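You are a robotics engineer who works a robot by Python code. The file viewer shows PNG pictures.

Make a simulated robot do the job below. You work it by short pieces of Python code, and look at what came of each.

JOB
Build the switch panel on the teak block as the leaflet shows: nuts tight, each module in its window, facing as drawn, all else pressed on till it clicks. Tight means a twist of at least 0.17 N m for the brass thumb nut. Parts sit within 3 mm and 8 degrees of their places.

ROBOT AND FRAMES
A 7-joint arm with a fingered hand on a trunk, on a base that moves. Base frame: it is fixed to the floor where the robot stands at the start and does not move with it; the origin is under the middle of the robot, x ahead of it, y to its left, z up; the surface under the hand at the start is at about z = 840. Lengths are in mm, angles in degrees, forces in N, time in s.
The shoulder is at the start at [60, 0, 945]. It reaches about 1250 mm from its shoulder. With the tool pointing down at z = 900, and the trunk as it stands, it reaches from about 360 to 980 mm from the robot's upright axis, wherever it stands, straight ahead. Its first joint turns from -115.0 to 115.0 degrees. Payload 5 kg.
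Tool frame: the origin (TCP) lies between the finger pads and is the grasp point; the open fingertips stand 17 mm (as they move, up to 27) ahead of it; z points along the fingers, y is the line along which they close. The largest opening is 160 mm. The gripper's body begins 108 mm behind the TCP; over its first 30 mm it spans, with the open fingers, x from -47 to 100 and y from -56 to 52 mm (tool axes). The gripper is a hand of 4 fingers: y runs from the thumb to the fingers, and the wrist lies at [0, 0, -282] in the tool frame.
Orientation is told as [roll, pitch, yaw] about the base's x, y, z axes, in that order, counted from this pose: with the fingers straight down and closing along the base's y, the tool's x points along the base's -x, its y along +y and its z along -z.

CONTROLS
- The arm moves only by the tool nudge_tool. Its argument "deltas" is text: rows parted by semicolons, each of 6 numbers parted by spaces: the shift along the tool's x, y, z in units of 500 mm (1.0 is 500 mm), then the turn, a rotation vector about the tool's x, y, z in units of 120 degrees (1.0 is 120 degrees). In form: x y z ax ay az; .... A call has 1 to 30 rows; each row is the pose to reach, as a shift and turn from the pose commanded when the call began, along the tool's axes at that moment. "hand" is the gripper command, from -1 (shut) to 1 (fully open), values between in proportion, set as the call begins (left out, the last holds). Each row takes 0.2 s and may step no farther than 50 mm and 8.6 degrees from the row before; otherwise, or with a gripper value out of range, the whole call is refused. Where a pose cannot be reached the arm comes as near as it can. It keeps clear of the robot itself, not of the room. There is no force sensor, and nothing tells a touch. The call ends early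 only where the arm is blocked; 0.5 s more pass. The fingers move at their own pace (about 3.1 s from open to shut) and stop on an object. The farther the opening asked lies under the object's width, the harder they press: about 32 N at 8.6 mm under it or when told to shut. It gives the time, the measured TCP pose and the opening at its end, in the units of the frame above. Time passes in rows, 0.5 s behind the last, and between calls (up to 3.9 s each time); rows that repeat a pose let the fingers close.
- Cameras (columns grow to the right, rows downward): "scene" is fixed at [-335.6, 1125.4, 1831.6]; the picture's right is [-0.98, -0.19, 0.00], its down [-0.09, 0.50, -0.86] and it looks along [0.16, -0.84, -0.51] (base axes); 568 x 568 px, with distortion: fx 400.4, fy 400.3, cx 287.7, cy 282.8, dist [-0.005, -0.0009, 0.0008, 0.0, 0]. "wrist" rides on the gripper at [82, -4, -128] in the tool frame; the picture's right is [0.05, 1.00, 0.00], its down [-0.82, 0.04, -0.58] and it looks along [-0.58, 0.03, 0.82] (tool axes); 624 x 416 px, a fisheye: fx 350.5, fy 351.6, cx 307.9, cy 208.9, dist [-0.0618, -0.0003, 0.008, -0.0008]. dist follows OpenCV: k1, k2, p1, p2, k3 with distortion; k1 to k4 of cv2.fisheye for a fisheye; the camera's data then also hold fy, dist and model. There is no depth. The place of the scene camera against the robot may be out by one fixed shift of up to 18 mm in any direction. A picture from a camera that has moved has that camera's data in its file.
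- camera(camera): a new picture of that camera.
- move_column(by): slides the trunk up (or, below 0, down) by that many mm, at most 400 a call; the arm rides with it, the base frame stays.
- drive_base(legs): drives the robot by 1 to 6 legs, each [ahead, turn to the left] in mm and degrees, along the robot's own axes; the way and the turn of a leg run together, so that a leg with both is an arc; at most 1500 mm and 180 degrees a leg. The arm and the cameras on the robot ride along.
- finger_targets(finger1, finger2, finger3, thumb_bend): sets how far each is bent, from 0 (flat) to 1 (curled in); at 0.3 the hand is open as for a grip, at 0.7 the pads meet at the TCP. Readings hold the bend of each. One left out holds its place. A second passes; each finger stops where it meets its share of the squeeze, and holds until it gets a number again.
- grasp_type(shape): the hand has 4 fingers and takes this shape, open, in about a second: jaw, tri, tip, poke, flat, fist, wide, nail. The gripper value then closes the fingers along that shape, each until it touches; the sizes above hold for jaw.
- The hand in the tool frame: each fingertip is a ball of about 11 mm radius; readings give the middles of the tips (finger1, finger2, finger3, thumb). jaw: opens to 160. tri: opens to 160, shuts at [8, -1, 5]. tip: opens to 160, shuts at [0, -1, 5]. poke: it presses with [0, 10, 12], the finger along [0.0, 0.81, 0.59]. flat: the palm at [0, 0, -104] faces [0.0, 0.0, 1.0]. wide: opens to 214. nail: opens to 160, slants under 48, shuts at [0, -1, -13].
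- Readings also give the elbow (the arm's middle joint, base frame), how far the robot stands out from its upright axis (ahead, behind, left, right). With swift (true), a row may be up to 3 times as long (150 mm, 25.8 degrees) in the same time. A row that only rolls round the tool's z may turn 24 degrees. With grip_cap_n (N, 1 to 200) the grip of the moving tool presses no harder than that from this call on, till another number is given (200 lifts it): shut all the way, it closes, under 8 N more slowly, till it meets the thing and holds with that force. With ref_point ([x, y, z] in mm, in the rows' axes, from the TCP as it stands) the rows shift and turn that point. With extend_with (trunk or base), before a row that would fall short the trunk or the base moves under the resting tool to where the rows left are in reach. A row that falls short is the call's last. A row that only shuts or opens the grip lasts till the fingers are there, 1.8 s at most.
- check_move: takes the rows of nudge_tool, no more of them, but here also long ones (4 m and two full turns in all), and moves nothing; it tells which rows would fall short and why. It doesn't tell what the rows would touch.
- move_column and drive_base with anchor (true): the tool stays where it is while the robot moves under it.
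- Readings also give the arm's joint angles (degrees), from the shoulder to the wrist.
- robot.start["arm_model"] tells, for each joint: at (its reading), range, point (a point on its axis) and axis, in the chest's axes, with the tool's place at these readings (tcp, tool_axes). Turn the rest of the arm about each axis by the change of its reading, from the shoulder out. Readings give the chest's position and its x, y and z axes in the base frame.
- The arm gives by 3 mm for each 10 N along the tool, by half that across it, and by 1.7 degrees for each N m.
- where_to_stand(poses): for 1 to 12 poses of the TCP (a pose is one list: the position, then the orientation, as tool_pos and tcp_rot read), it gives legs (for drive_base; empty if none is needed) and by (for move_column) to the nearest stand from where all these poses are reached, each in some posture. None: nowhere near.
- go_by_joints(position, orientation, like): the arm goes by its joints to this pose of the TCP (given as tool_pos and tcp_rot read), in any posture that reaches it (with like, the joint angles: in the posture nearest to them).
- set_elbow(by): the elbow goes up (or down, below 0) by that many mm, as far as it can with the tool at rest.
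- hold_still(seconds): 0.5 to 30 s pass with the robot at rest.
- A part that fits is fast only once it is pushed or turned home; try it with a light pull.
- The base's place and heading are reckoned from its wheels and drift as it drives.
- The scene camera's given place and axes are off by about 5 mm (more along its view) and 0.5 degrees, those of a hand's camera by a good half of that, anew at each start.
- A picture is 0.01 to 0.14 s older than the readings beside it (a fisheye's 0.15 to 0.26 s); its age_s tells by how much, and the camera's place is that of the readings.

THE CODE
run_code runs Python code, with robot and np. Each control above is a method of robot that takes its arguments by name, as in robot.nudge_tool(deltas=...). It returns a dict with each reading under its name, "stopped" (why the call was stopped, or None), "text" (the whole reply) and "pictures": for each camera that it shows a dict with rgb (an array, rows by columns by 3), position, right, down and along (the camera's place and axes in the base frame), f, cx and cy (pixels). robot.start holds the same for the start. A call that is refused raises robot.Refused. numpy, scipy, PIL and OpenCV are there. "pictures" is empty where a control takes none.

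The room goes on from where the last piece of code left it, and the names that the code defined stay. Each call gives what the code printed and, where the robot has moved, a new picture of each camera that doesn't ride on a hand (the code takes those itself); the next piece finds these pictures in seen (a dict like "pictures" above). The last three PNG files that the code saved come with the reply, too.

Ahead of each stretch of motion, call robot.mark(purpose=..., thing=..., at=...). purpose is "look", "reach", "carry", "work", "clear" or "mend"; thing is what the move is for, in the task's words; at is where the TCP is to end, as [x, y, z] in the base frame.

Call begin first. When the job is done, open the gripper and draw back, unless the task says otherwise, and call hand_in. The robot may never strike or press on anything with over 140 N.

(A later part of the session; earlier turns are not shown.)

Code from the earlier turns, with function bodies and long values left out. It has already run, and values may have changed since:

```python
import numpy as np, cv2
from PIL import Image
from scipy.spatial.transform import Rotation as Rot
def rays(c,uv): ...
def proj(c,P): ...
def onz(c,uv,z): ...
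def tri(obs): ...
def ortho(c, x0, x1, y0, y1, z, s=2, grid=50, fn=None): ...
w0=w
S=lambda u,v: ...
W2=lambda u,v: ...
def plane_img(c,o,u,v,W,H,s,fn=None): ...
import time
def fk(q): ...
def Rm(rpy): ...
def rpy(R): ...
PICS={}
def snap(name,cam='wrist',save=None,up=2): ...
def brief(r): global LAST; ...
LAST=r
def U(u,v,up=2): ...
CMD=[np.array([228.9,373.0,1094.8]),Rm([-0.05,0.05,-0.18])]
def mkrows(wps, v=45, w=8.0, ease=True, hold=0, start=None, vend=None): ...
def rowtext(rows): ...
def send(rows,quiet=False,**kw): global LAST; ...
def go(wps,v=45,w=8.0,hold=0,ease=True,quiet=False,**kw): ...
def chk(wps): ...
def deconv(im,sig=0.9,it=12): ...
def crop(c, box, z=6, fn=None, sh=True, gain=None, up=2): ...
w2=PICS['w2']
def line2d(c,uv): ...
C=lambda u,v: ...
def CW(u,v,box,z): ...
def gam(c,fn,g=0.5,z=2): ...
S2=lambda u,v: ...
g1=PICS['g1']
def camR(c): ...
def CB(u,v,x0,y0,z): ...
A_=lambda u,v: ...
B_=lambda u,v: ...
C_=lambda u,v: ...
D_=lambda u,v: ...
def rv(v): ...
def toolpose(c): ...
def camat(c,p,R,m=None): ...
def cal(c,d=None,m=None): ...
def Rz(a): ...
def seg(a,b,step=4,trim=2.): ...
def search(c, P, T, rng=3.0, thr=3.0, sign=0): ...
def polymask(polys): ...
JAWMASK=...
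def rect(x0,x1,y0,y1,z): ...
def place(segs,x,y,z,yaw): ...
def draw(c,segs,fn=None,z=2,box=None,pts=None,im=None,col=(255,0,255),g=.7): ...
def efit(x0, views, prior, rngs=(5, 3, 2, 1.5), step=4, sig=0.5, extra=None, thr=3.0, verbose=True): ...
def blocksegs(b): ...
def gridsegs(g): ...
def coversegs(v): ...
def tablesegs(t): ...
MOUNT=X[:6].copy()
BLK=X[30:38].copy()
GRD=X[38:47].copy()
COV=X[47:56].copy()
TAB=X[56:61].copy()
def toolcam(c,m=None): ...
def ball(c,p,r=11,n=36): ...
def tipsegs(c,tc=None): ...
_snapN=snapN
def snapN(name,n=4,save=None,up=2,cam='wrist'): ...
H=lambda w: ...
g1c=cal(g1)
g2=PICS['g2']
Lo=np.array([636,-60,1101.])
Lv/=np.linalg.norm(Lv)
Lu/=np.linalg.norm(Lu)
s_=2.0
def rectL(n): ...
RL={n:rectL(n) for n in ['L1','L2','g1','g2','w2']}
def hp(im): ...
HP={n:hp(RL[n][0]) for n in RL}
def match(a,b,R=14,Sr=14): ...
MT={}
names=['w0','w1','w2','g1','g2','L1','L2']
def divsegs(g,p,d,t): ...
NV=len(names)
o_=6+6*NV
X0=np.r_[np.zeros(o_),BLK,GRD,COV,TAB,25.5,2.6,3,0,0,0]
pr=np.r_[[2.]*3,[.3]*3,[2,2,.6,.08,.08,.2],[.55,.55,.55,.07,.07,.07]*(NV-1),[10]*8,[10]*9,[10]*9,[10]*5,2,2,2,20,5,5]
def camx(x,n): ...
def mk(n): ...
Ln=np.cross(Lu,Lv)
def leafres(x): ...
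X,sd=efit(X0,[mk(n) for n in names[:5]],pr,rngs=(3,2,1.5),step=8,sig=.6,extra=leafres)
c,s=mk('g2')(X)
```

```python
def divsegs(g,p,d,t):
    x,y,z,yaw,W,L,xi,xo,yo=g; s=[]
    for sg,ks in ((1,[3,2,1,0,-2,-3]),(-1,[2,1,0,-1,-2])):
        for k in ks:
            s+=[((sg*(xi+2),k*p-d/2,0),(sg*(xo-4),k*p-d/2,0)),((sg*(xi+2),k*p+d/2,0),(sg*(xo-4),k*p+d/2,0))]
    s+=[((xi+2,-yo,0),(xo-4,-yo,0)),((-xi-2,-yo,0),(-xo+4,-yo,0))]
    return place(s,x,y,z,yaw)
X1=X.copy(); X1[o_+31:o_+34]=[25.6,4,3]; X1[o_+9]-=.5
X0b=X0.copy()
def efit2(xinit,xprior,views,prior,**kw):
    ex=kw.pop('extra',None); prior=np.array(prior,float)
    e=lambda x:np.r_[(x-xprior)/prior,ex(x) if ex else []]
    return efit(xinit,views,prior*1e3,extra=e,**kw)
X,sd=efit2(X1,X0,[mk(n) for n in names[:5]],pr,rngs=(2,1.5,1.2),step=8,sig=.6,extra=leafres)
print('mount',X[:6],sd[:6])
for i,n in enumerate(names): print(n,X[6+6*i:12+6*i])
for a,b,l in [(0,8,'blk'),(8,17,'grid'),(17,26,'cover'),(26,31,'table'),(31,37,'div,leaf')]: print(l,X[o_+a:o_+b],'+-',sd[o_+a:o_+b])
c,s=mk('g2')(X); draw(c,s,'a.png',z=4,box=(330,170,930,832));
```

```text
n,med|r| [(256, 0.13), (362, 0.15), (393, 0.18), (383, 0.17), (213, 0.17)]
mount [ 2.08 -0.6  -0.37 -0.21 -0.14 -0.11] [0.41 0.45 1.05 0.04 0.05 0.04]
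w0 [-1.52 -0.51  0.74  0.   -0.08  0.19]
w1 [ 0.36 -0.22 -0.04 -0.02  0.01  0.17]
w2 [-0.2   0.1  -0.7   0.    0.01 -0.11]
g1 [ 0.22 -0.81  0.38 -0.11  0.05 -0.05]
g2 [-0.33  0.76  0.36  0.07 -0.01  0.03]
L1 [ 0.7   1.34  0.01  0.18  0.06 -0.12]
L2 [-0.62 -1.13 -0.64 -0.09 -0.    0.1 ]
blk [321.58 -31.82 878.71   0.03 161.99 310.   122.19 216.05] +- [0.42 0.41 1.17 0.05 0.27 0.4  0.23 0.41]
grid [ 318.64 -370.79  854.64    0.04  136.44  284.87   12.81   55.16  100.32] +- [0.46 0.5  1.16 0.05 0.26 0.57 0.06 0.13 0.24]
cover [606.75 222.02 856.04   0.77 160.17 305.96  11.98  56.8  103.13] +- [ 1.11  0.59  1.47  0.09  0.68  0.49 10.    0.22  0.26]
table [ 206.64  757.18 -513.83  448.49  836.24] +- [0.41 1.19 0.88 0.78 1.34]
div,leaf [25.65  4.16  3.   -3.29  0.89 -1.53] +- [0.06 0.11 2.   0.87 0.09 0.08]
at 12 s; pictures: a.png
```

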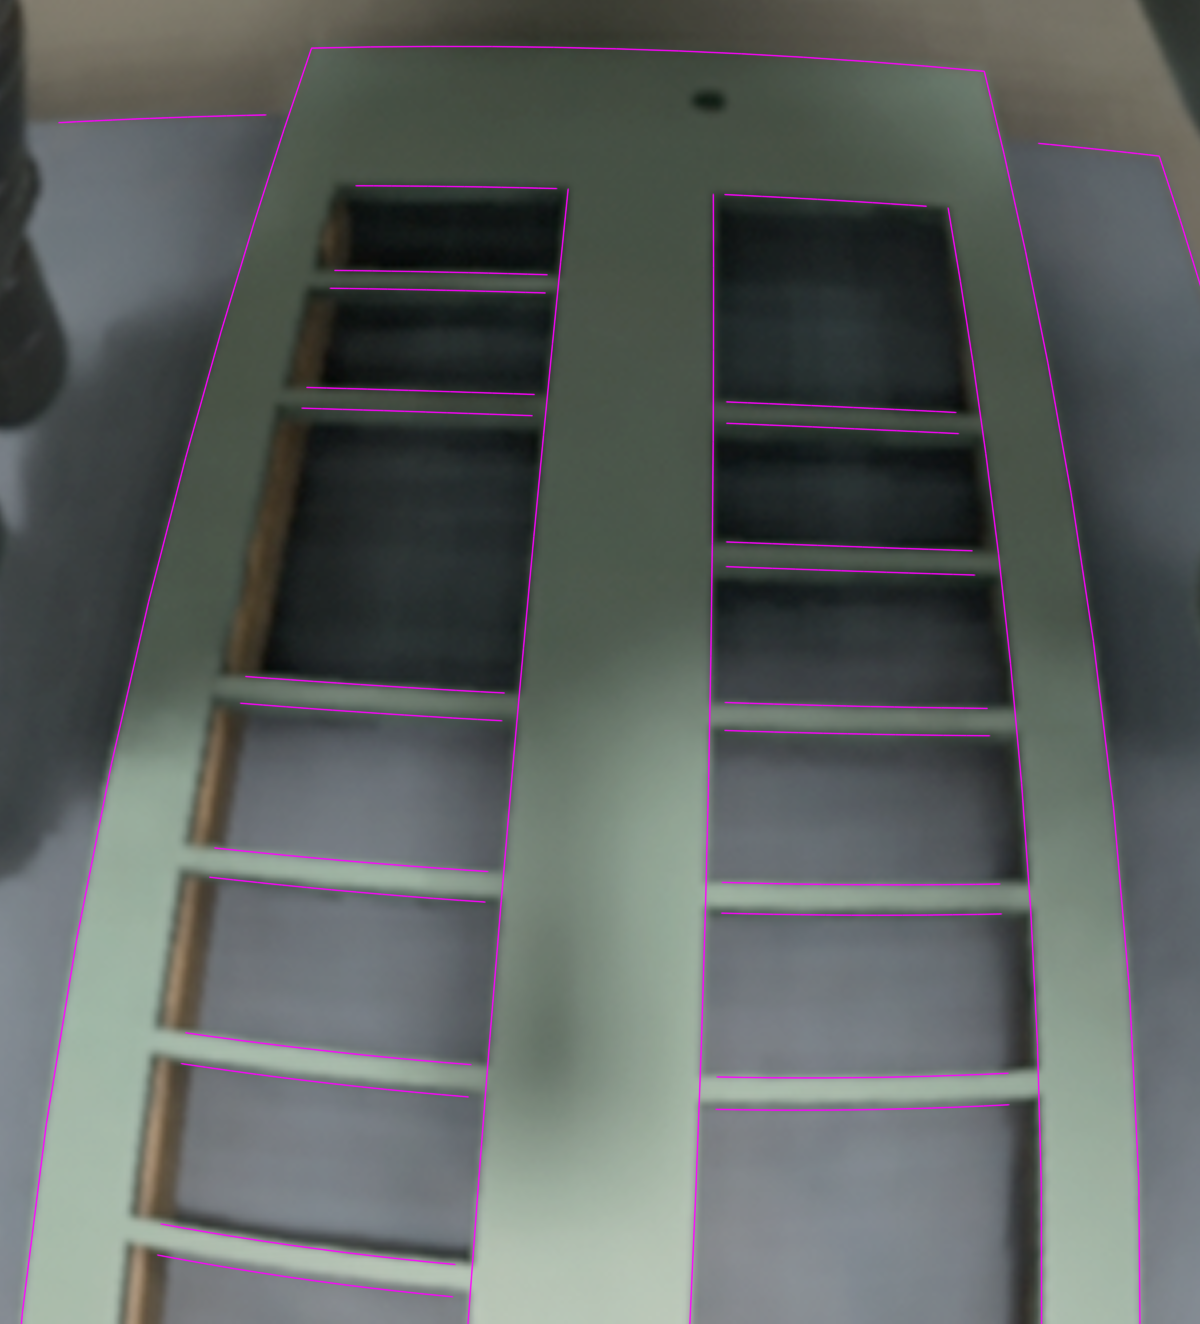

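```python
def adopt(X):
    global MOUNT,BLK,GRD,COV,TAB,DIV
    MOUNT=X[:6].copy()
    for i,n in enumerate(names): PICS[n]['d']=X[6+6*i:12+6*i].copy()
    y=X[o_:]; BLK,GRD,COV,TAB,DIV=y[0:8].copy(),y[8:17].copy(),y[17:26].copy(),y[26:31].copy(),y[31:34].copy()
adopt(X)
print('holes',onz(cal(g1),[A_(280,863),A_(474,68)],GRD[2])-GRD[:3],onz(cal(g2),[CB(708,101,330,170,4)],GRD[2])-GRD[:3])
print('studR',tri([(cal(g1),B_(693,345)),(cal(w2),D_(198,566))])[0]-BLK[:3])
def grip(h,cap=None,n=1,quiet=False):
    kw={} if cap is None else {'grip_cap_n':cap}
    r=send([(CMD[0].copy(),CMD[1].copy())]*n,quiet,hand=h,**kw); print('tips',r['fingertips'],r['bend']); return r
go([([319.2,-371,860.5],[0,0,-90])],v=18)
grip(-1,20)
snapN('g3',4,save='a.png')
```

```text
holes [[  24.74  126.02    0.  ]
 [ -12.12 -127.34    0.  ]] [[ -11.92 -126.55    0.  ]]
studR [ -12.19 -126.96   13.35]
t 13.3 pos [320.5, -371.1, 858.4] rot [0.1, 0.0, -90.1] err [ 1.3 -0.1 -2.1] [-0.  -0.1 -0.1] w 152.3 stop None
t 14.8 pos [320.5, -371.0, 858.5] rot [0.1, 0.0, -90.1] err [ 1.3  0.  -2. ] [-0.  -0.1 -0.1] w 129.6 stop None
tips [[30.0, 73.0, 5.6], [0.3, 74.2, 5.8], [-29.6, 73.1, 6.4], [-0.1, -82.5, 3.8]] [0.39, 0.38, 0.39, 0.36]
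at 15 s; pictures: scene, a.png
```

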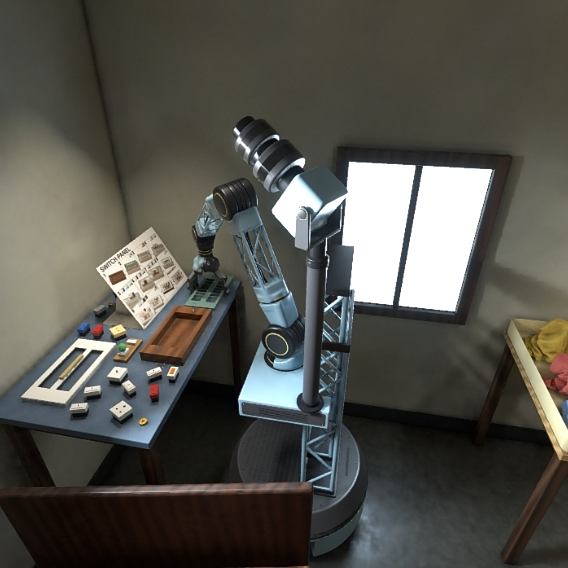

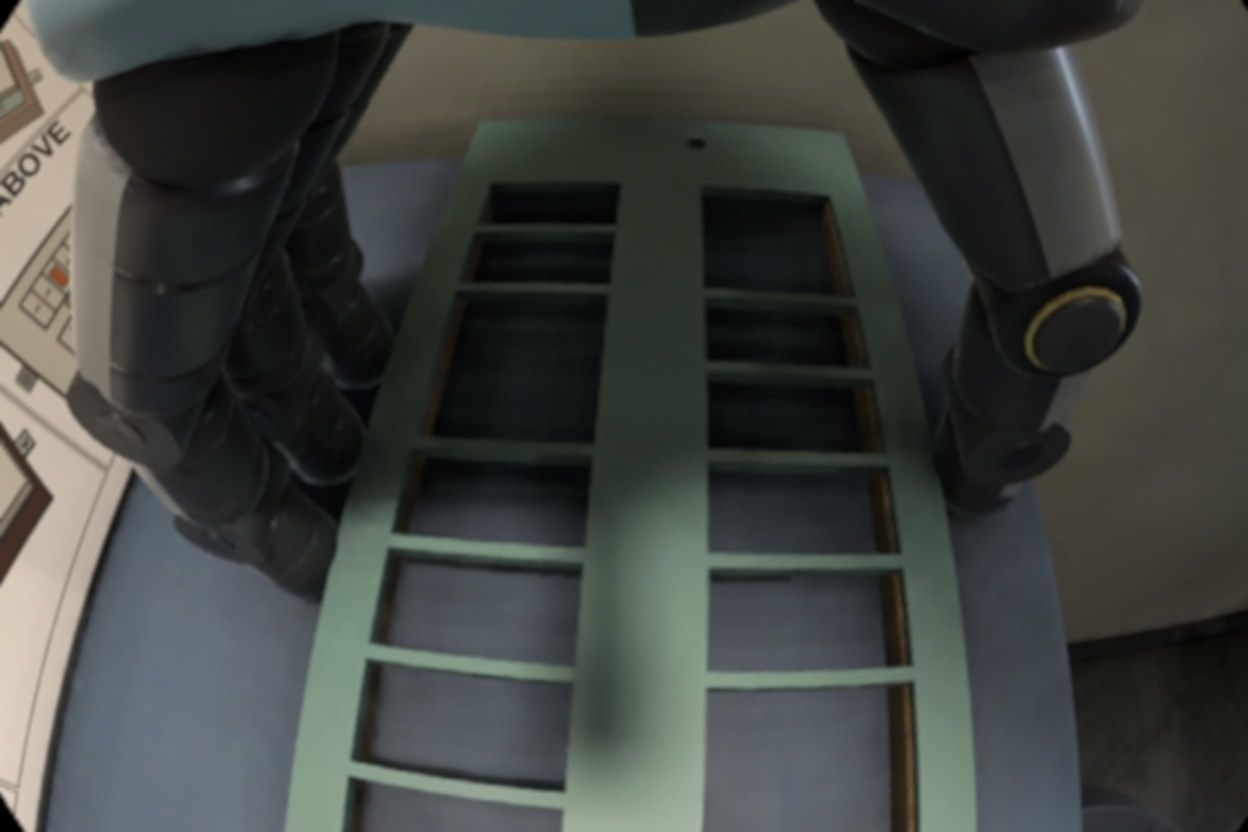

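```python
def xf(segs,p,R): return [(R@np.array(a)+p,R@np.array(b)+p) for a,b in segs]
def gridlocal():
    g=GRD.copy(); g[:4]=0; return gridsegs(g)+divsegs(g,*DIV)
def fitpose(cam,segs,p,R,prior=(5,5,5,3,3,3),**kw):
    f=lambda x:(cam,xf(segs,p+x[:3],rv(x[3:])@R))
    x,sd=efit(np.zeros(6),[f],prior,**kw)
    return p+x[:3],rv(x[3:])@R,sd
def eul(R): return Rot.from_matrix(R).as_euler('xyz',degrees=True)
g3=PICS['g3']; g3['mask']=polymask([[(0,0),(420,0),(400,380),(330,600),(0,600)],[(800,0),(1248,0),(1248,520),(930,520),(920,260)]])
c=cal(g3)
p,R,sd=fitpose(c,gridlocal(),GRD[:3]+[-3,0,0],Rz(0),rngs=(5,3,2,1.2))
print(p,eul(R),sd)
tp,tR=g3['tp']; print(tp,rpy(tR))
gh_p=tR.T@(p-tp); gh_R=tR.T@R; print('in hand',gh_p,eul(Rm([0,0,-90])@gh_R))
draw(c,xf(gridlocal(),p,R),'a.png')
tgt=np.array([BLK[0],BLK[1],905])-Rm([0,0,-90])@gh_p; print(tgt)
```

```text
n,med|r| [(364, 0.23)]
[ 316.29 -370.35  855.13] [ 0.06 -0.    0.1 ] [0.03 0.04 0.06 0.03 0.05 0.02]
[ 320.34 -371.25  859.1 ] [  0.07   0.   -90.05]
in hand [ 0.89 -4.06  3.96] [0.05 0.07 0.15]
[325.64 -32.71 908.96]
at 15 s; pictures: a.png
```

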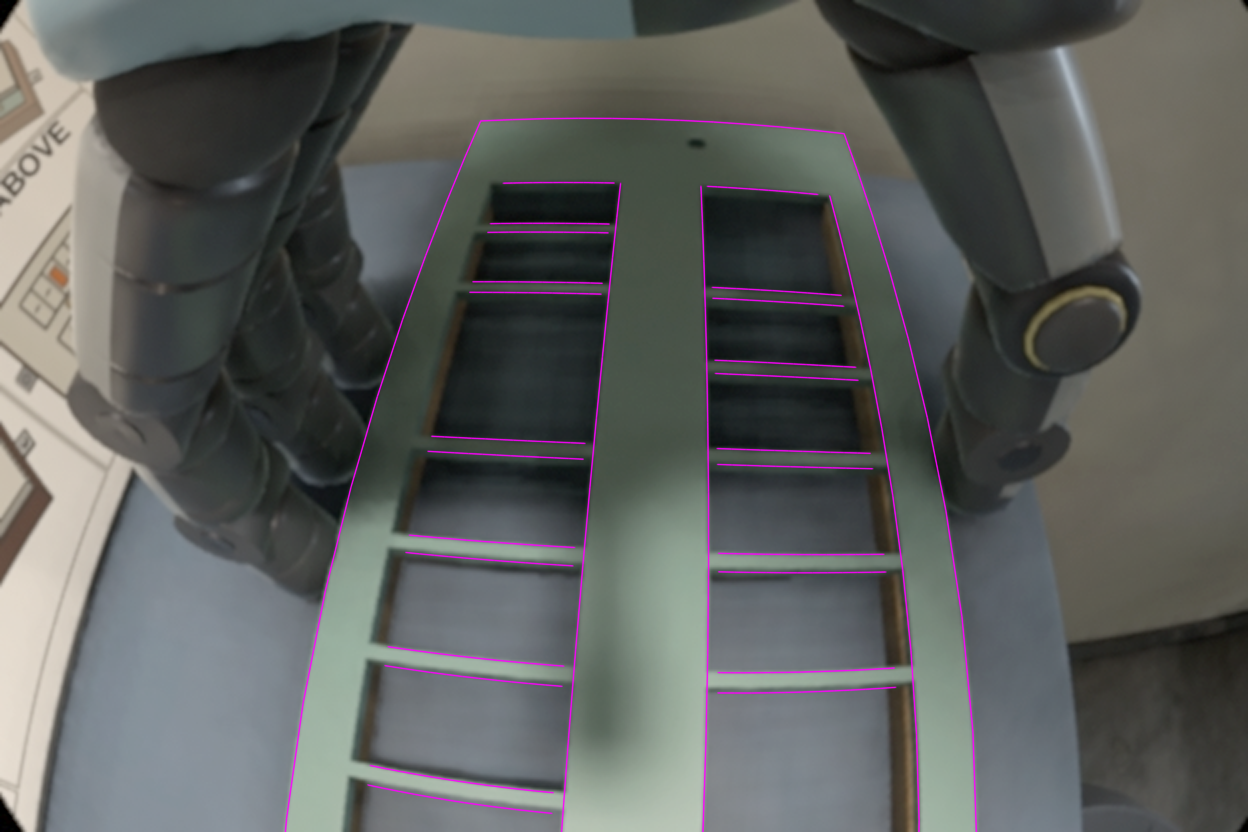

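```python
robot.mark(purpose='carry',thing='green grid onto the teak block',at=[325.5,-32.7,896])
rows=mkrows([([319.2,-371,875],[0,0,-90])],v=8,ease=False)
rows+=mkrows([([319.8,-365,900],[0,0,-90]),([321,-340,917],[0,0,-90]),([325,-70,917],[0,0,-90.1]),([325.2,-32.7,908],[0,0,-90.1])],v=30,start=rows[-1])
send(rows)
snapN('g4',4,save='a.png'); print(LAST['fingertips'])
```

```text
t 18.4 pos [325.0, -33.2, 905.2] rot [0.1, -0.2, -89.9] err [-0.2 -0.5 -2.8] [-0.2 -0.1  0.2] w 127.5 stop None
[[30.0, 73.0, 5.6], [-0.5, 73.0, 7.2], [-29.6, 73.1, 6.4], [-0.3, -81.7, 3.8]]
at 18 s; pictures: scene, a.png
```

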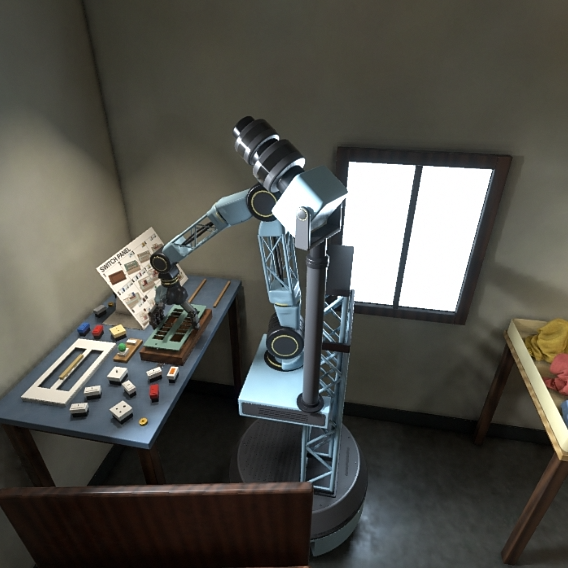

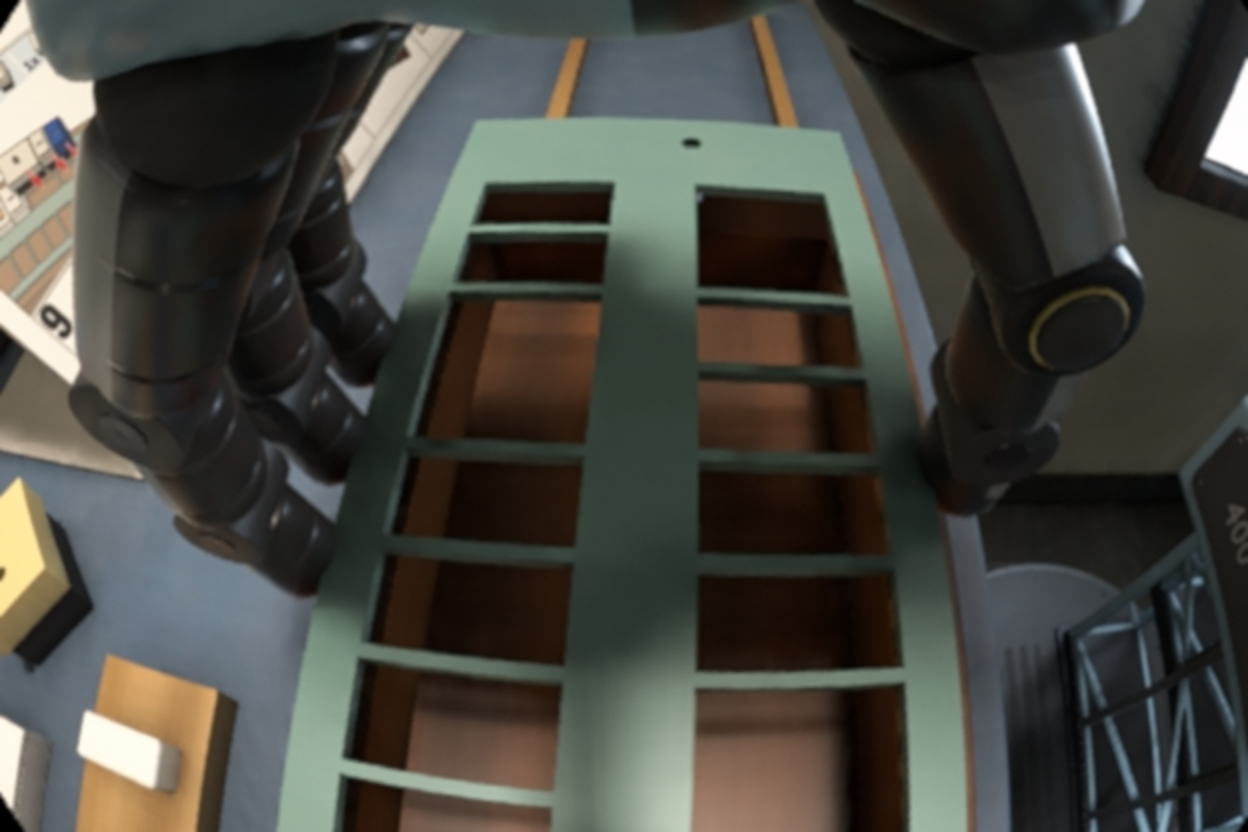

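```python
g4=PICS['g4']; g4['mask']=g3['mask']
c=cal(g4); tp,tR=g4['tp']
p,R,sd=fitpose(c,gridlocal(),tp+tR@(gh_p+[0,1.3,0]),tR@gh_R,rngs=(4,2,1.2))
gh_p=tR.T@(p-tp); gh_R=tR.T@R; print('in hand',gh_p,eul(Rm([0,0,-90])@gh_R)); print('world',p,eul(R))
def poly3(c,P,m,val=1,n=10):
    P=np.array(P,float); Q=np.concatenate([np.linspace(P[i],P[(i+1)%len(P)],n,endpoint=False) for i in range(len(P))])
    cv2.fillPoly(m,[(np.clip(proj(c,Q),-2000,2000)*16).astype(np.int32)],val,cv2.LINE_8,4)
def gridmask(c,p,R):
    W,L,xi,xo,yo=GRD[4:]; pt,d=DIV[:2]; M=np.zeros((416,624),np.uint8)
    for z in (0,-2,-4.5):
        q=lambda x0,x1,y0,y1:poly3(c,[R@np.array(v)+p for v in [(x0,y0,z),(x1,y0,z),(x1,y1,z),(x0,y1,z)]],M,n=30)
        q(-W/2,-xo,-L/2,L/2);q(xo,W/2,-L/2,L/2);q(-xi,xi,-L/2,L/2);q(-W/2,W/2,-L/2,-yo);q(-W/2,W/2,yo,L/2)
        for sg,ks in ((1,[3,2,1,0,-2,-3]),(-1,[2,1,0,-1,-2])):
            for k in ks: q(sg*xi,sg*xo,k*pt-d/2,k*pt+d/2)
    return cv2.dilate(M,np.ones((5,5),np.uint8))>0
def recess(b,dep):
    x,y,z,yaw,W,L,W2_,L2_=b
    return place(list(rect(-W2_/2,W2_/2,-L2_/2,L2_/2,-dep).values()),x,y,z,yaw)
x,sd=efit([25],[lambda x:(cal(w2),[recess(BLK,x[0])[i] for i in (0,3)])],[10],rngs=(6,3,1.5)); print('depth',x); DEP=x[0]
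g4b=dict(g4); g4b['mask']=g3['mask']|gridmask(c,p,R)
def tabs(): return [((TAB[0],-450,TAB[4]),(TAB[0],60,TAB[4]))]
S_=blocksegs(BLK)+recess(BLK,DEP)+tabs()
x,sd=efit(np.zeros(6),[lambda x:(cal(g4b,x),S_)],[.7,.7,.7,.08,.08,.08],rngs=(3,2,1.5),step=3,thr=1.5,sig=.8); print('cam delta',x,sd)
g4['d']=x; c=cal(g4)
pw=tp+x[:3]+rv(x[3:])@tR@gh_p; Rw=rv(x[3:])@tR@gh_R; print('plate',pw,eul(Rw),'block',BLK[:4])
HL=np.array([24.8,126.5,0]);HR=np.array([-12.05,-126.8,0])
draw(c,S_,'a.png',z=3,box=(300,90,1020,832),pts=[BLK[:3]+HR,BLK[:3]+HR+[0,0,13.3],pw+Rw@HR],g=.5);
```

```text
n,med|r| [(390, 0.17)]
in hand [ 0.8  -2.03  4.14] [-0.08  0.18  0.08]
world [322.71 -31.24 901.99] [-0.2   0.12  0.09]
n,med|r| [(83, 0.09)]
depth [30.8]
n,med|r| [(218, 0.29)]
cam delta [ 0.13 -0.    0.2  -0.08 -0.08 -0.03] [0.1  0.7  0.12 0.06 0.07 0.04]
plate [322.85 -31.25 902.19] [-0.28  0.03  0.07] block [321.58 -31.82 878.71   0.03]
at 18 s; pictures: a.png
```

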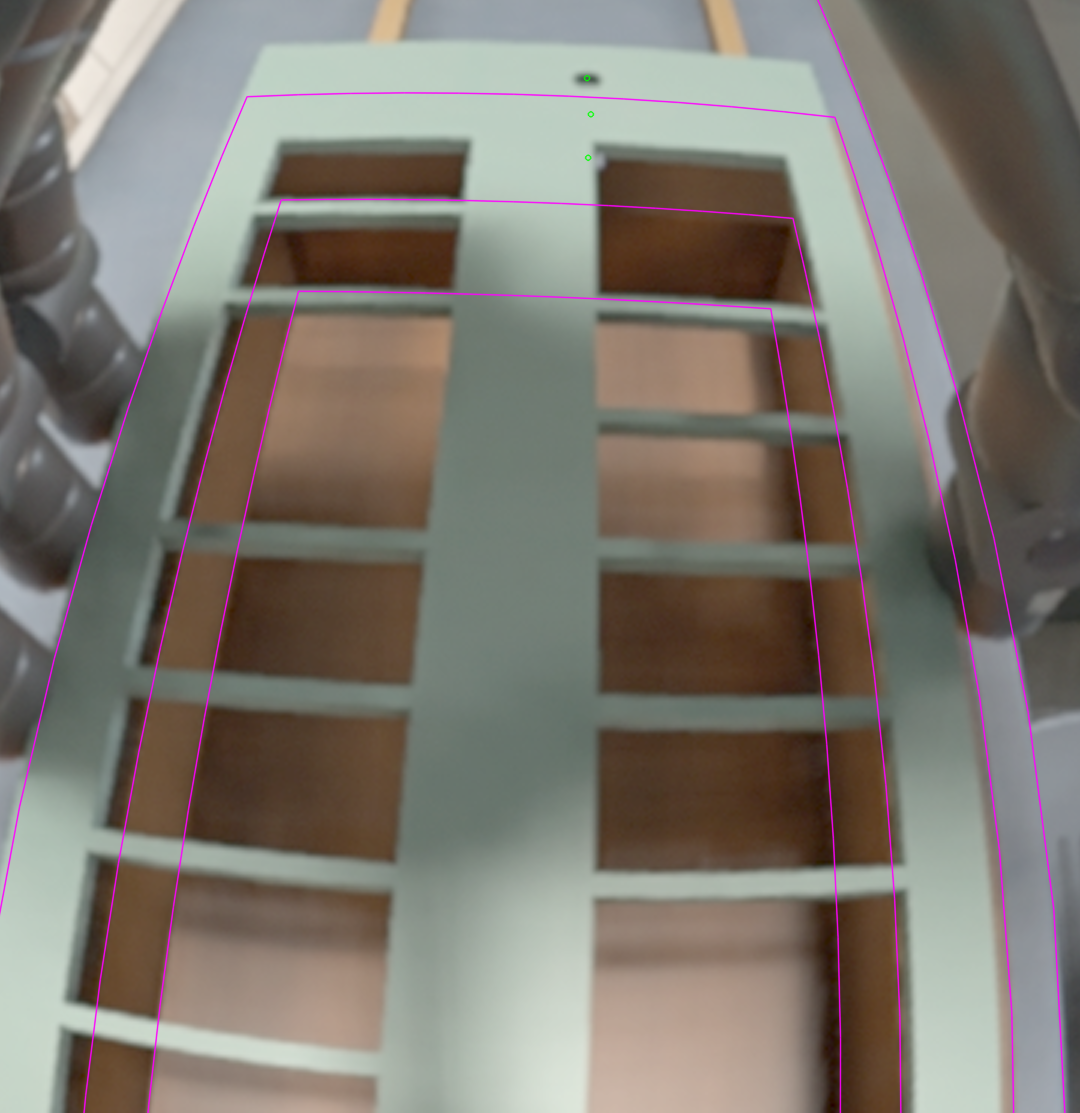

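```python
def multi(obs): 
    p,e=tri(obs); return p
for a,b in [(U(749,399),U(1119,526)),(U(752,472),U(1133,589)),(U(537,470),U(996,603)),(U(546,392),U(987,531))]:
    print(tri([(cal(w2),a),(cal(w0),b)]))
print(tri([(cal(w2),U(749,399)),(cal(g4),U(108,655))]),tri([(cal(w2),U(752,472)),(cal(g4),U(221,690))]))
def holdsegs(h):
    x,y,z,yaw,W,L=h; return place(list(rect(-W/2,W/2,-L/2,L/2,0).values()),x,y,z,yaw)
h0=[472,85,852,0,52,120]
def f4(x):
    return cal(g4b,x[6:]),S_+holdsegs(x[:6])
x,sd=efit(np.r_[h0,np.zeros(6)],[lambda x:(cal(w2),holdsegs(x)if len(x)==6 else holdsegs(x[:6])),lambda x:(cal(w0),holdsegs(x[:6])),f4],[5]*6+[.7,.7,.7,.08,.08,.08],rngs=(5,3,2,1.5),step=3,thr=1.5,sig=.8)
print(x,sd)
draw(*f4(x),'a.png',z=4,box=(0,560,400,832)); draw(cal(w2),holdsegs(x[:6]),'b.png',z=5,box=(500,350,800,520));
```

```text
(array([497.04,  27.14, 852.52]), [array([ 0. , -0.1]), array([-0. ,  0.1])])
(array([447.1 ,  27.68, 852.56]), [array([ 0. , -0.1]), array([-0. ,  0.1])])
(array([447.99, 147.36, 845.78]), [array([-0.2,  0.7]), array([ 0.2, -0.6])])
(array([497.55, 147.81, 851.19]), [array([ 0. , -0.1]), array([-0. ,  0.1])])
(array([491.53,  29.63, 859.28]), [array([ 1.1, -0.4]), array([0.2, 2.1])]) (array([453.67,  26.78, 840.35]), [array([ 1. , -0.6]), array([0.6, 1.9])])
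n,med|r| [(107, 0.16), (105, 0.13), (285, 0.26)]
[471.74  87.72 852.32   0.18  52.66 120.52   0.14  -2.24   0.14  -0.15  -0.04   0.01] [0.24 0.16 0.36 0.14 0.19 0.3  0.09 0.23 0.1  0.05 0.06 0.03]
at 18 s; pictures: a.png, b.png
```

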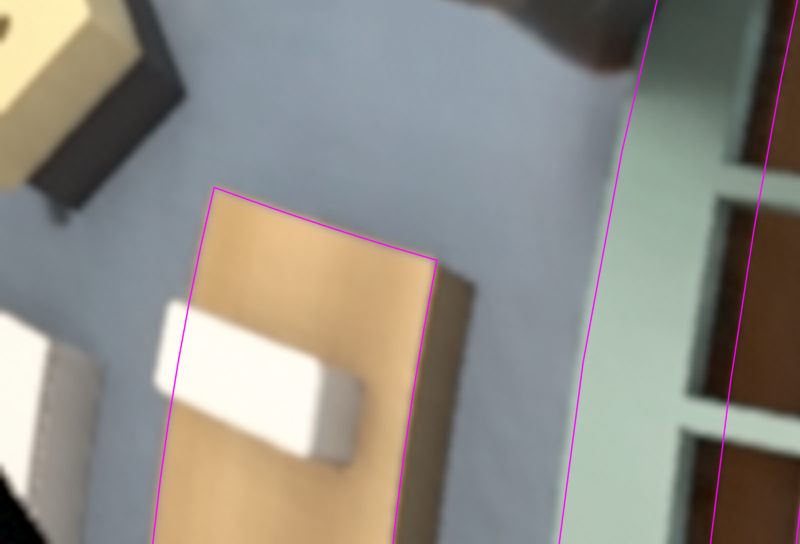

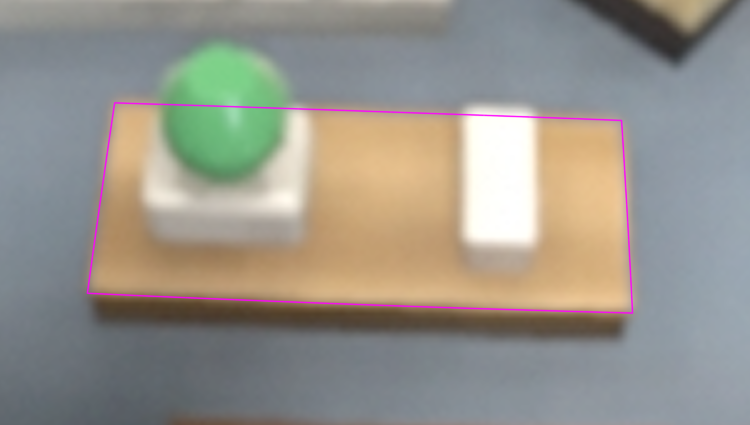

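```python
PAR={'mount':(np.zeros(6),[2.]*3+[.3]*3,MOUNT.copy())}
def addpar(n,v,sig,init=None): PAR[n]=(np.array(v,float),np.broadcast_to(sig,np.shape(v)).astype(float),np.array(v if init is None else init,float))
VS=[.55,.55,.55,.07,.07,.07]
for n in names: addpar(n,np.zeros(6),[2,2,.6,.08,.08,.2] if n=='w0' else VS,PICS[n]['d'])
addpar('g4',np.zeros(6),VS,x[6:]); addpar('blk',BLK,10); addpar('grid0',GRD,10); addpar('cov',COV,10); addpar('tab',TAB,10); addpar('div',DIV,2)
addpar('leaf',X[-3:],[20,5,5]); addpar('hold',x[:6],5); addpar('dep',[DEP],5)
PICS['g4']['mask']=g4b['mask']
def tabsegs(n,t):
    x0,x1,y0,y1,z=t
    return {'w0':[((x1,150,z),(x1,y1,z)),((330,y1,z),(x1,y1,z))],'w1':[((x1,150,z),(x1,y1,z)),((x0,y1,z),(x1,y1,z)),((x0,-100,z),(x0,y1,z))],
           'w2':[((x1,60,z),(x1,300,z)),((x0+40,y1,z),(370,y1,z))],'g1':[((x0,y0,z),(x0,-160,z)),((400,y0,z),(490,y0,z)),((x0,y0,z),(235,y0,z))],
           'g2':[((x0,y0,z),(x0,-290,z)),((400,y0,z),(450,y0,z)),((x0,y0,z),(235,y0,z))],'g4':[((x0,-450,z),(x0,60,z))]}[n]
VW={'w0':lambda P:tabsegs('w0',P['tab'])+blocksegs(P['blk'])+coversegs(P['cov'])+holdsegs(P['hold']),
 'w1':lambda P:tabsegs('w1',P['tab'])+blocksegs(P['blk'])+coversegs(P['cov']),
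 'w2':lambda P:tabsegs('w2',P['tab'])+blocksegs(P['blk'])+coversegs(P['cov'])+holdsegs(P['hold'])+gridsegs(P['grid0'])+[recess(P['blk'],P['dep'][0])[i] for i in (0,3)],
 'g1':lambda P:tabsegs('g1',P['tab'])+blocksegs(P['blk'])+gridsegs(P['grid0'])+divsegs(P['grid0'],*P['div']),
 'g2':lambda P:tabsegs('g2',P['tab'])+gridsegs(P['grid0'])+divsegs(P['grid0'],*P['div']),
 'g4':lambda P:tabsegs('g4',P['tab'])+blocksegs(P['blk'])+holdsegs(P['hold'])+[recess(P['blk'],P['dep'][0])[0]]}
def leafP(P):
    d,a,b=P['leaf']; n=rv(Lu*a+Lv*b)@Ln; p0=Lo+Lu*200+Lv*150+Ln*d; o=[]
    for (A,B),m in MT.items():
        ca,cb=cal(PICS[A],P[A],P['mount']),cal(PICS[B],P[B],P['mount']); r=rays(ca,m[:,0]); Q=ca['position']+r*(((p0-ca['position'])@n)/(r@n))[:,None]
        o.append((proj(cb,Q)-m[:,1]).ravel())
    r=np.concatenate(o)/.5
    return np.sign(r)*2*np.sqrt(np.log1p((r/2)**2))
EXTRA=[leafP]
def runBA(rngs=(2,1.5),step=8,sig=.8,show=True):
    global MOUNT,P_
    keys=list(PAR); ix=np.cumsum([0]+[len(PAR[k][0]) for k in keys])
    un=lambda x:{k:x[ix[i]:ix[i+1]] for i,k in enumerate(keys)}
    def mkv(n): 
        def f(x):
            P=un(x); return cal(PICS[n],P[n],P['mount']),VW[n](P)
        return f
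    x,sd=efit2(np.concatenate([PAR[k][2] for k in keys]),np.concatenate([PAR[k][0] for k in keys]),[mkv(n) for n in VW],np.concatenate([PAR[k][1] for k in keys]),rngs=rngs,step=step,sig=sig,thr=2.,extra=lambda x:np.concatenate([e(un(x)) for e in EXTRA]))
    P_=un(x); S=un(sd)
    for k in keys:
        PAR[k]=(PAR[k][0],PAR[k][1],P_[k].copy())
        if k in PICS: PICS[k]['d']=P_[k].copy()
        if show: print(k,P_[k],'+-',S[k] if k not in PICS else '')
    MOUNT=P_['mount'].copy()
t_=time.time(); runBA(); print(time.time()-t_)
BLK=P_['blk'].copy(); GRD=P_['grid0'].copy(); DIV=P_['div'].copy()
g4c=dict(g4); g4c['mask']=g3['mask']
p,R,sd=fitpose(cal(g4c),gridlocal(),pw+[0,-1.5,0],Rw,rngs=(3,2,1.2)); print('plate',p,eul(R),'offset',p-BLK[:3])
```

```text
n,med|r| [(302, 0.15), (366, 0.15), (479, 0.18), (388, 0.21), (258, 0.16), (86, 0.15)]
mount [ 2.08 -0.12 -0.1  -0.22 -0.22 -0.11] +- [0.39 0.41 1.05 0.05 0.05 0.04]
w0 [-1.2  -0.28  0.67  0.   -0.08  0.15] +- 
w1 [ 0.4   0.   -0.2  -0.01  0.01  0.14] +- 
w2 [-0.37  0.24 -0.51  0.    0.02 -0.1 ] +- 
g1 [ 0.09 -0.29  0.46 -0.07  0.03 -0.03] +- 
g2 [-0.34  1.12  0.32  0.07  0.    0.04] +- 
L1 [ 0.66  1.23  0.    0.15  0.05 -0.1 ] +- 
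L2 [-0.53 -1.38 -0.61 -0.11 -0.    0.09] +- 
g4 [ 0.16 -0.91 -0.   -0.04 -0.02 -0.03] +- 
blk [322.07 -31.38 878.18   0.01 162.21 310.54 122.41 216.52] +- [0.38 0.38 1.17 0.05 0.31 0.42 0.27 0.48]
grid0 [ 319.15 -371.32  853.84    0.05  136.91  285.98   12.85   55.35  100.67] +- [0.43 0.52 1.14 0.06 0.3  0.64 0.07 0.16 0.28]
cov [607.7  222.71 855.84   0.74 160.6  305.9   11.98  56.95 103.03] +- [ 1.25  0.55  1.56  0.11  0.83  0.57 10.    0.26  0.31]
tab [ 207.16  758.4  -513.89  449.25  836.17] +- [0.39 1.21 0.94 0.74 1.31]
div [25.67  3.47  3.  ] +- [0.07 0.1  2.  ]
leaf [-2.88  0.97 -1.54] +- [0.85 0.1  0.09]
hold [472.25  88.57 852.18   0.15  52.61 120.27] +- [0.67 0.47 1.29 0.22 0.31 0.53]
dep [31.28] +- [0.36]
26.14202570915222
n,med|r| [(430, 0.16)]
plate [323.39 -32.89 901.37] [-0.27  0.08  0.07] offset [ 1.33 -1.5  23.19]
at 18 s; pictures: none, as the robot has not moved
```

```python
def circ(p,r,R=np.eye(3),n=24,a0=0,a1=360):
    th=np.radians(np.linspace(a0,a1,n+1)); Q=np.array(p)+(np.c_[np.cos(th),np.sin(th),0*th]*r)@R.T
    return [(Q[i],Q[i+1]) for i in range(n)]
sR=tri([(cal(g1),B_(693,345)),(cal(w2),D_(198,566))])[0]; print('studR',sR-BLK[:3])
print('holes',onz(cal(g1),[A_(280,863),A_(474,68)],GRD[2])-GRD[:3],onz(cal(g2),[CB(708,101,330,170,4)],GRD[2])-GRD[:3])
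Sg=circ(BLK[:3]+[-12.05,-127,0],2.5)+circ(BLK[:3]+[-12.05,-127,13.5],2.5)+circ(p+R@[-12.05,-127,0],3.3)+blocksegs(BLK)
draw(cal(g4),Sg,'a.png',z=12,box=(640,120,840,260),g=.45)
Sg=sum([circ(BLK[:3]+[a,b,z],2.5) for a,b in ((25,127),(-12.05,-127)) for z in (0,13.5)],[])
im=draw(cal(w2),Sg,z=12); im2=draw(cal(w0),Sg,z=12); im3=draw(cal(g1),Sg+circ(GRD[:3]+[25,127,0],3.3),z=12)
cut=lambda im,u,v:im[(v-25)*6:(v+25)*6,(u-25)*6:(u+25)*6]
Image.fromarray(np.hstack([cut(im,620,624),cut(im,1107,673),cut(im2,1114,732),cut(im3,657,806),cut(im3,580,611)])).save('b.png')
```

```text
studR [ -12.29 -127.16   13.3 ]
holes [[  24.76  126.52    0.  ]
 [ -12.13 -127.77    0.  ]] [[ -11.95 -126.9     0.  ]]
at 18 s; pictures: a.png, b.png
```

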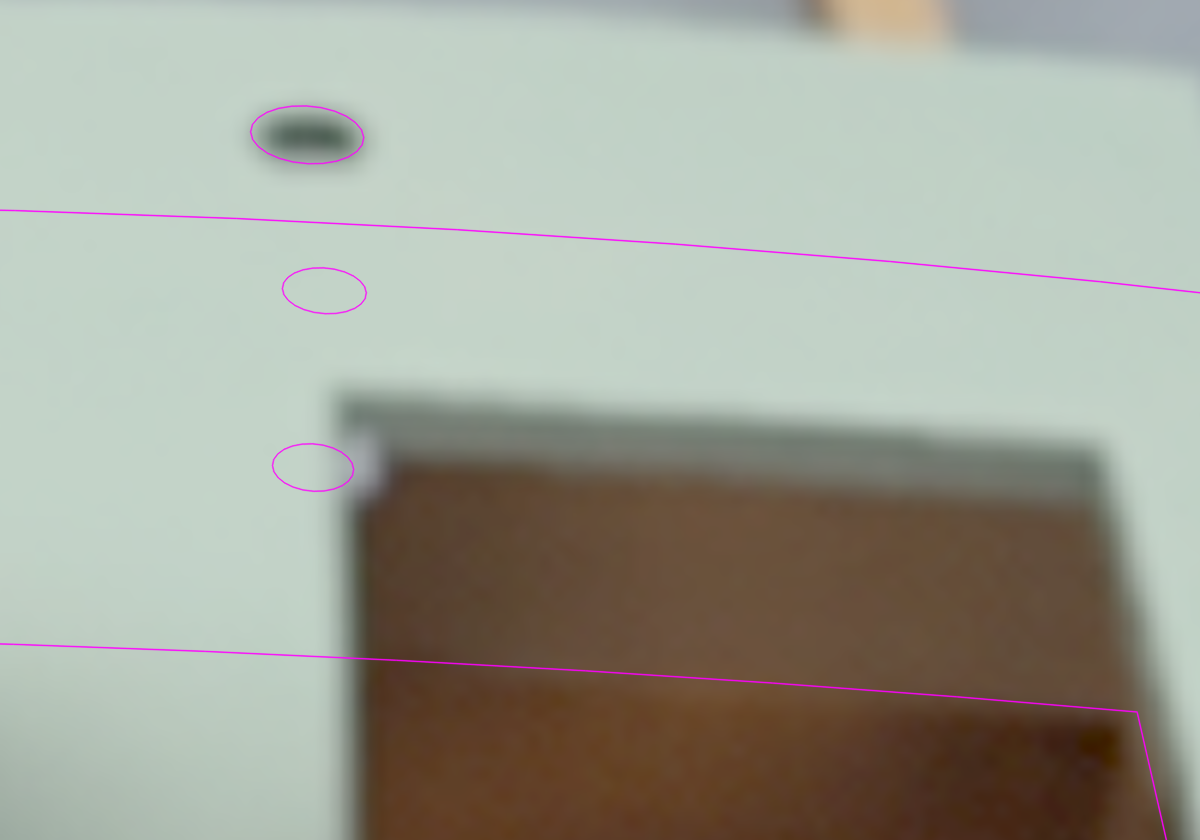

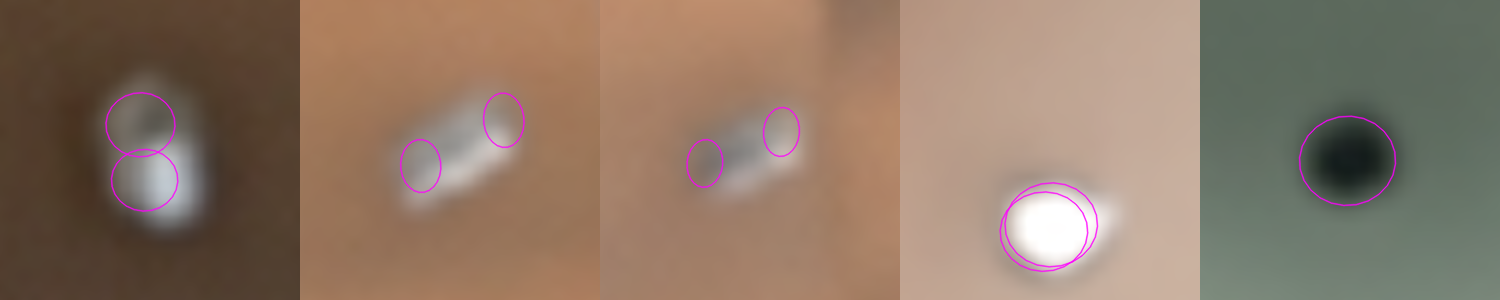

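```python
def rel(d,dyaw=0,R=None): return (CMD[0]+np.array(d,float),Rz(dyaw)@(CMD[1] if R is None else R))
a=rel([-1.3,1.4,-2],-.05); b=rel([-1.3,1.4,-9.8],-.05)
rows=[a]+mkrows([b],v=3,ease=False,start=a)
send(rows)
g5=snapN('g5',4,save='a.png'); g5['mask']=g3['mask']; c=cal(g5); tp,tR=g5['tp']
p,R,sd=fitpose(c,gridlocal(),tp+tR@gh_p,tR@gh_R,rngs=(4,2,1.2))
print('in hand',tR.T@(p-tp),eul(Rm([0,0,-90])@tR.T@R),'was',gh_p,eul(Rm([0,0,-90])@gh_R)); print('world',p,eul(R))
g5b=dict(g5); g5b['mask']=g3['mask']|gridmask(c,p,R)
x,sd=efit(np.zeros(6),[lambda x:(cal(g5b,x),VW['g4'](P_))],[.7,.7,.7,.08,.08,.08],rngs=(3,2,1.5),step=3,thr=1.5,sig=.8); print('cam delta',x,sd)
print('offset',p+x[:3]-BLK[:3])
```

```text
t 19.5 pos [324.4, -30.4, 900.1] rot [0.3, 0.0, -90.2] err [0.5 0.9 1.9] [-0.  -0.3 -0. ] w 127.3 stop None
n,med|r| [(445, 0.17)]
in hand [ 0.11 -1.6   4.38] [0.05 0.17 0.07] was [ 0.8  -2.03  4.14] [-0.08  0.18  0.08]
world [322.17 -30.73 895.79] [ 0.01  0.03 -0.07]
n,med|r| [(249, 0.18)]
cam delta [-0.39  0.87 -0.58 -0.04 -0.05  0.09] [0.09 0.15 0.08 0.05 0.05 0.03]
offset [-0.28  1.52 17.03]
at 19 s; pictures: scene, a.png
```

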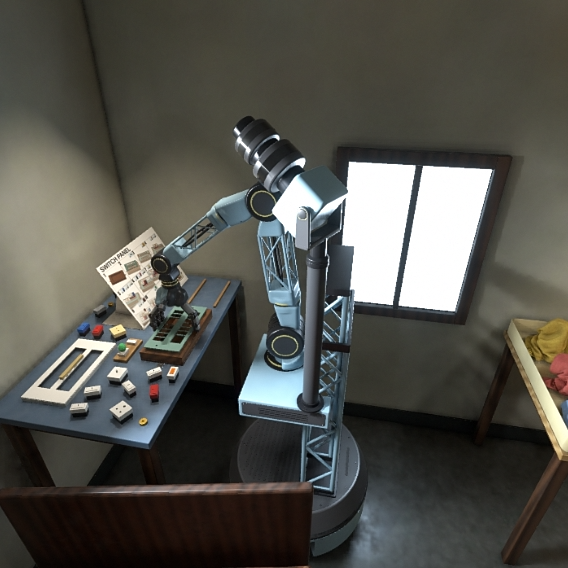

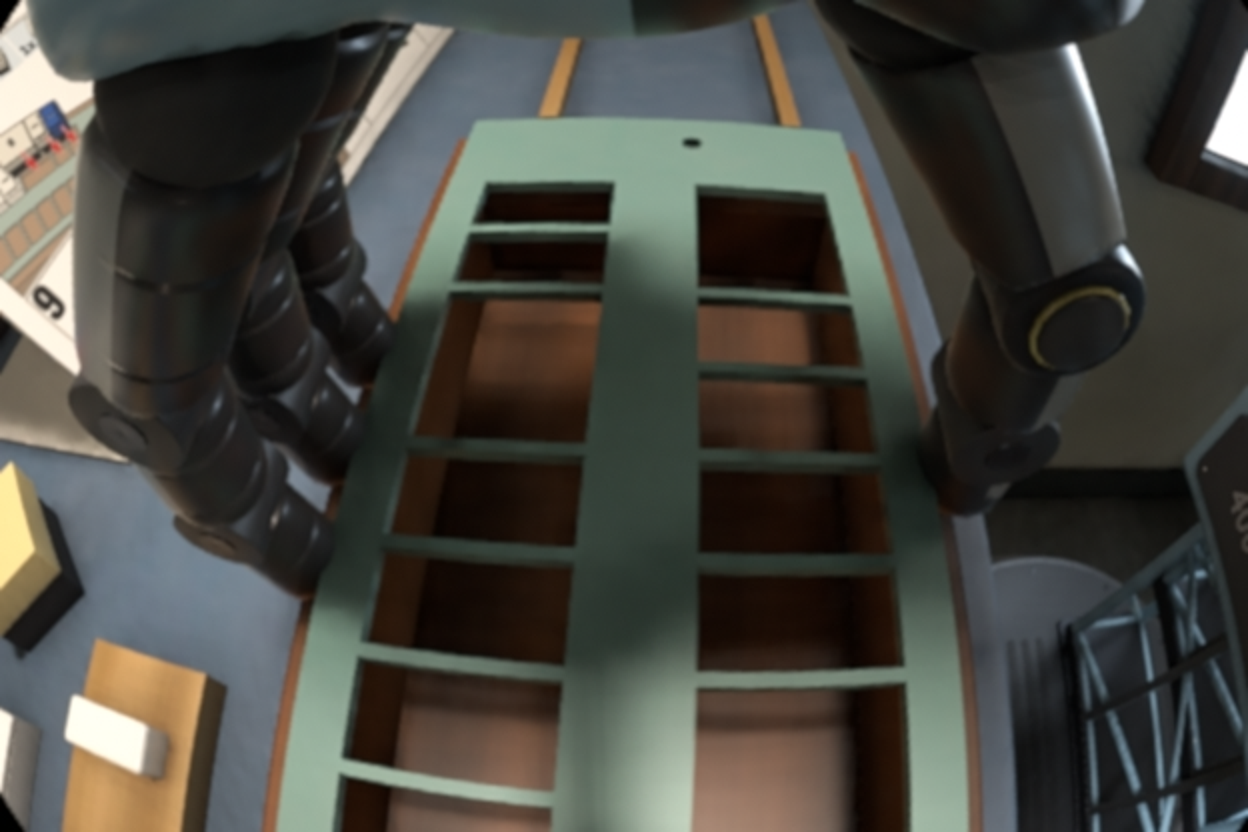

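```python
g5['d']=x
for n in ['w2','L1','L2','g1','g2','g3','g4','g5']:
    c=PICS[n]; tp,tR=c['tp']; d=c.get('d',np.zeros(6))
    pf,Rf,_=fk(c['joint angles'])
    print(n,'vis-cmd',tp+d[:3]-c['cmd'][0],np.degrees(Rot.from_matrix(rv(d[3:])@tR@c['cmd'][1].T).as_rotvec()),' vis-fk',tp+d[:3]-Rz(-.18)@pf)
print(LAST['text'])
d=np.abs(g5['rgb'].astype(float)-g4['rgb']).mean(2)[::-1,::-1]
Image.fromarray(np.clip(d*6,0,255).astype(np.uint8)).resize((1248,832)).save('a.png')
s1=snapN('sc3',12,cam='scene'); crop(s1,(125,280,225,370),11,'b.png',up=1,gain=1.3);
```

```text
w2 vis-cmd [-1.16  2.54 -0.06] [ 0.14  0.1  -0.16]  vis-fk [-171.46    0.67  945.01]
L1 vis-cmd [-0.33  0.43 -2.05] [ 0.13  0.1  -0.02]  vis-fk [-172.24    1.87  944.7 ]
L2 vis-cmd [ 0.74 -0.54 -2.53] [-0.12  0.03  0.19]  vis-fk [-171.45   -0.03  945.95]
g1 vis-cmd [-1.05  0.55 -0.79] [-0.07 -0.06 -0.15]  vis-fk [-171.32    1.41  945.47]
g2 vis-cmd [ 0.2  -0.11 -0.32] [ 0.13 -0.06 -0.01]  vis-fk [-171.86    1.33  945.17]
g3 vis-cmd [ 1.14 -0.25 -1.4 ] [ 0.   -0.07 -0.05]  vis-fk [-171.09    0.64  944.74]
g4 vis-cmd [-0.3  -0.24 -1.87] [-0.16 -0.08  0.08]  vis-fk [-172.07   -0.16  944.96]
g5 vis-cmd [-0.53  1.33  1.4 ] [-0.07 -0.19  0.1 ]  vis-fk [-172.33    0.89  945.35]
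clock: 19.5
tool_pos: [324.4, -30.4, 900.1]
tcp_rot: [0.3, 0.0, -90.2]
gripper_width: 127.3
shape: jaw
bend: [0.39, 0.39, 0.39, 0.37]
fingertips: [[29.3, 71.6, 6.2], [-0.5, 73.0, 7.2], [-29.6, 73.1, 6.4], [-0.3, -81.7, 3.8]]
joint angles: [-7.8, 1.3, -11.8, 128.6, 0.4, 49.9, -4.4]
elbow: [-55.4, 0.5, 1444.6]
joints allow a turn about the tool's z of: [170.0, -160.0]
trunk travel left (down, up): [-300.0, 690.0]
robot x, y, heading: [-176.1, -0.4, -0.2]
stands out: [588.0, 310.0, 350.0, 350.0]
chest position: [-171.0, 1.0, 944.4]
chest axes: [[1.0, -0.0032, 0.0003], [0.0032, 1.0, -0.0001], [-0.0003, 0.0001, 1.0]]
at 19 s; pictures: a.png, b.png
```

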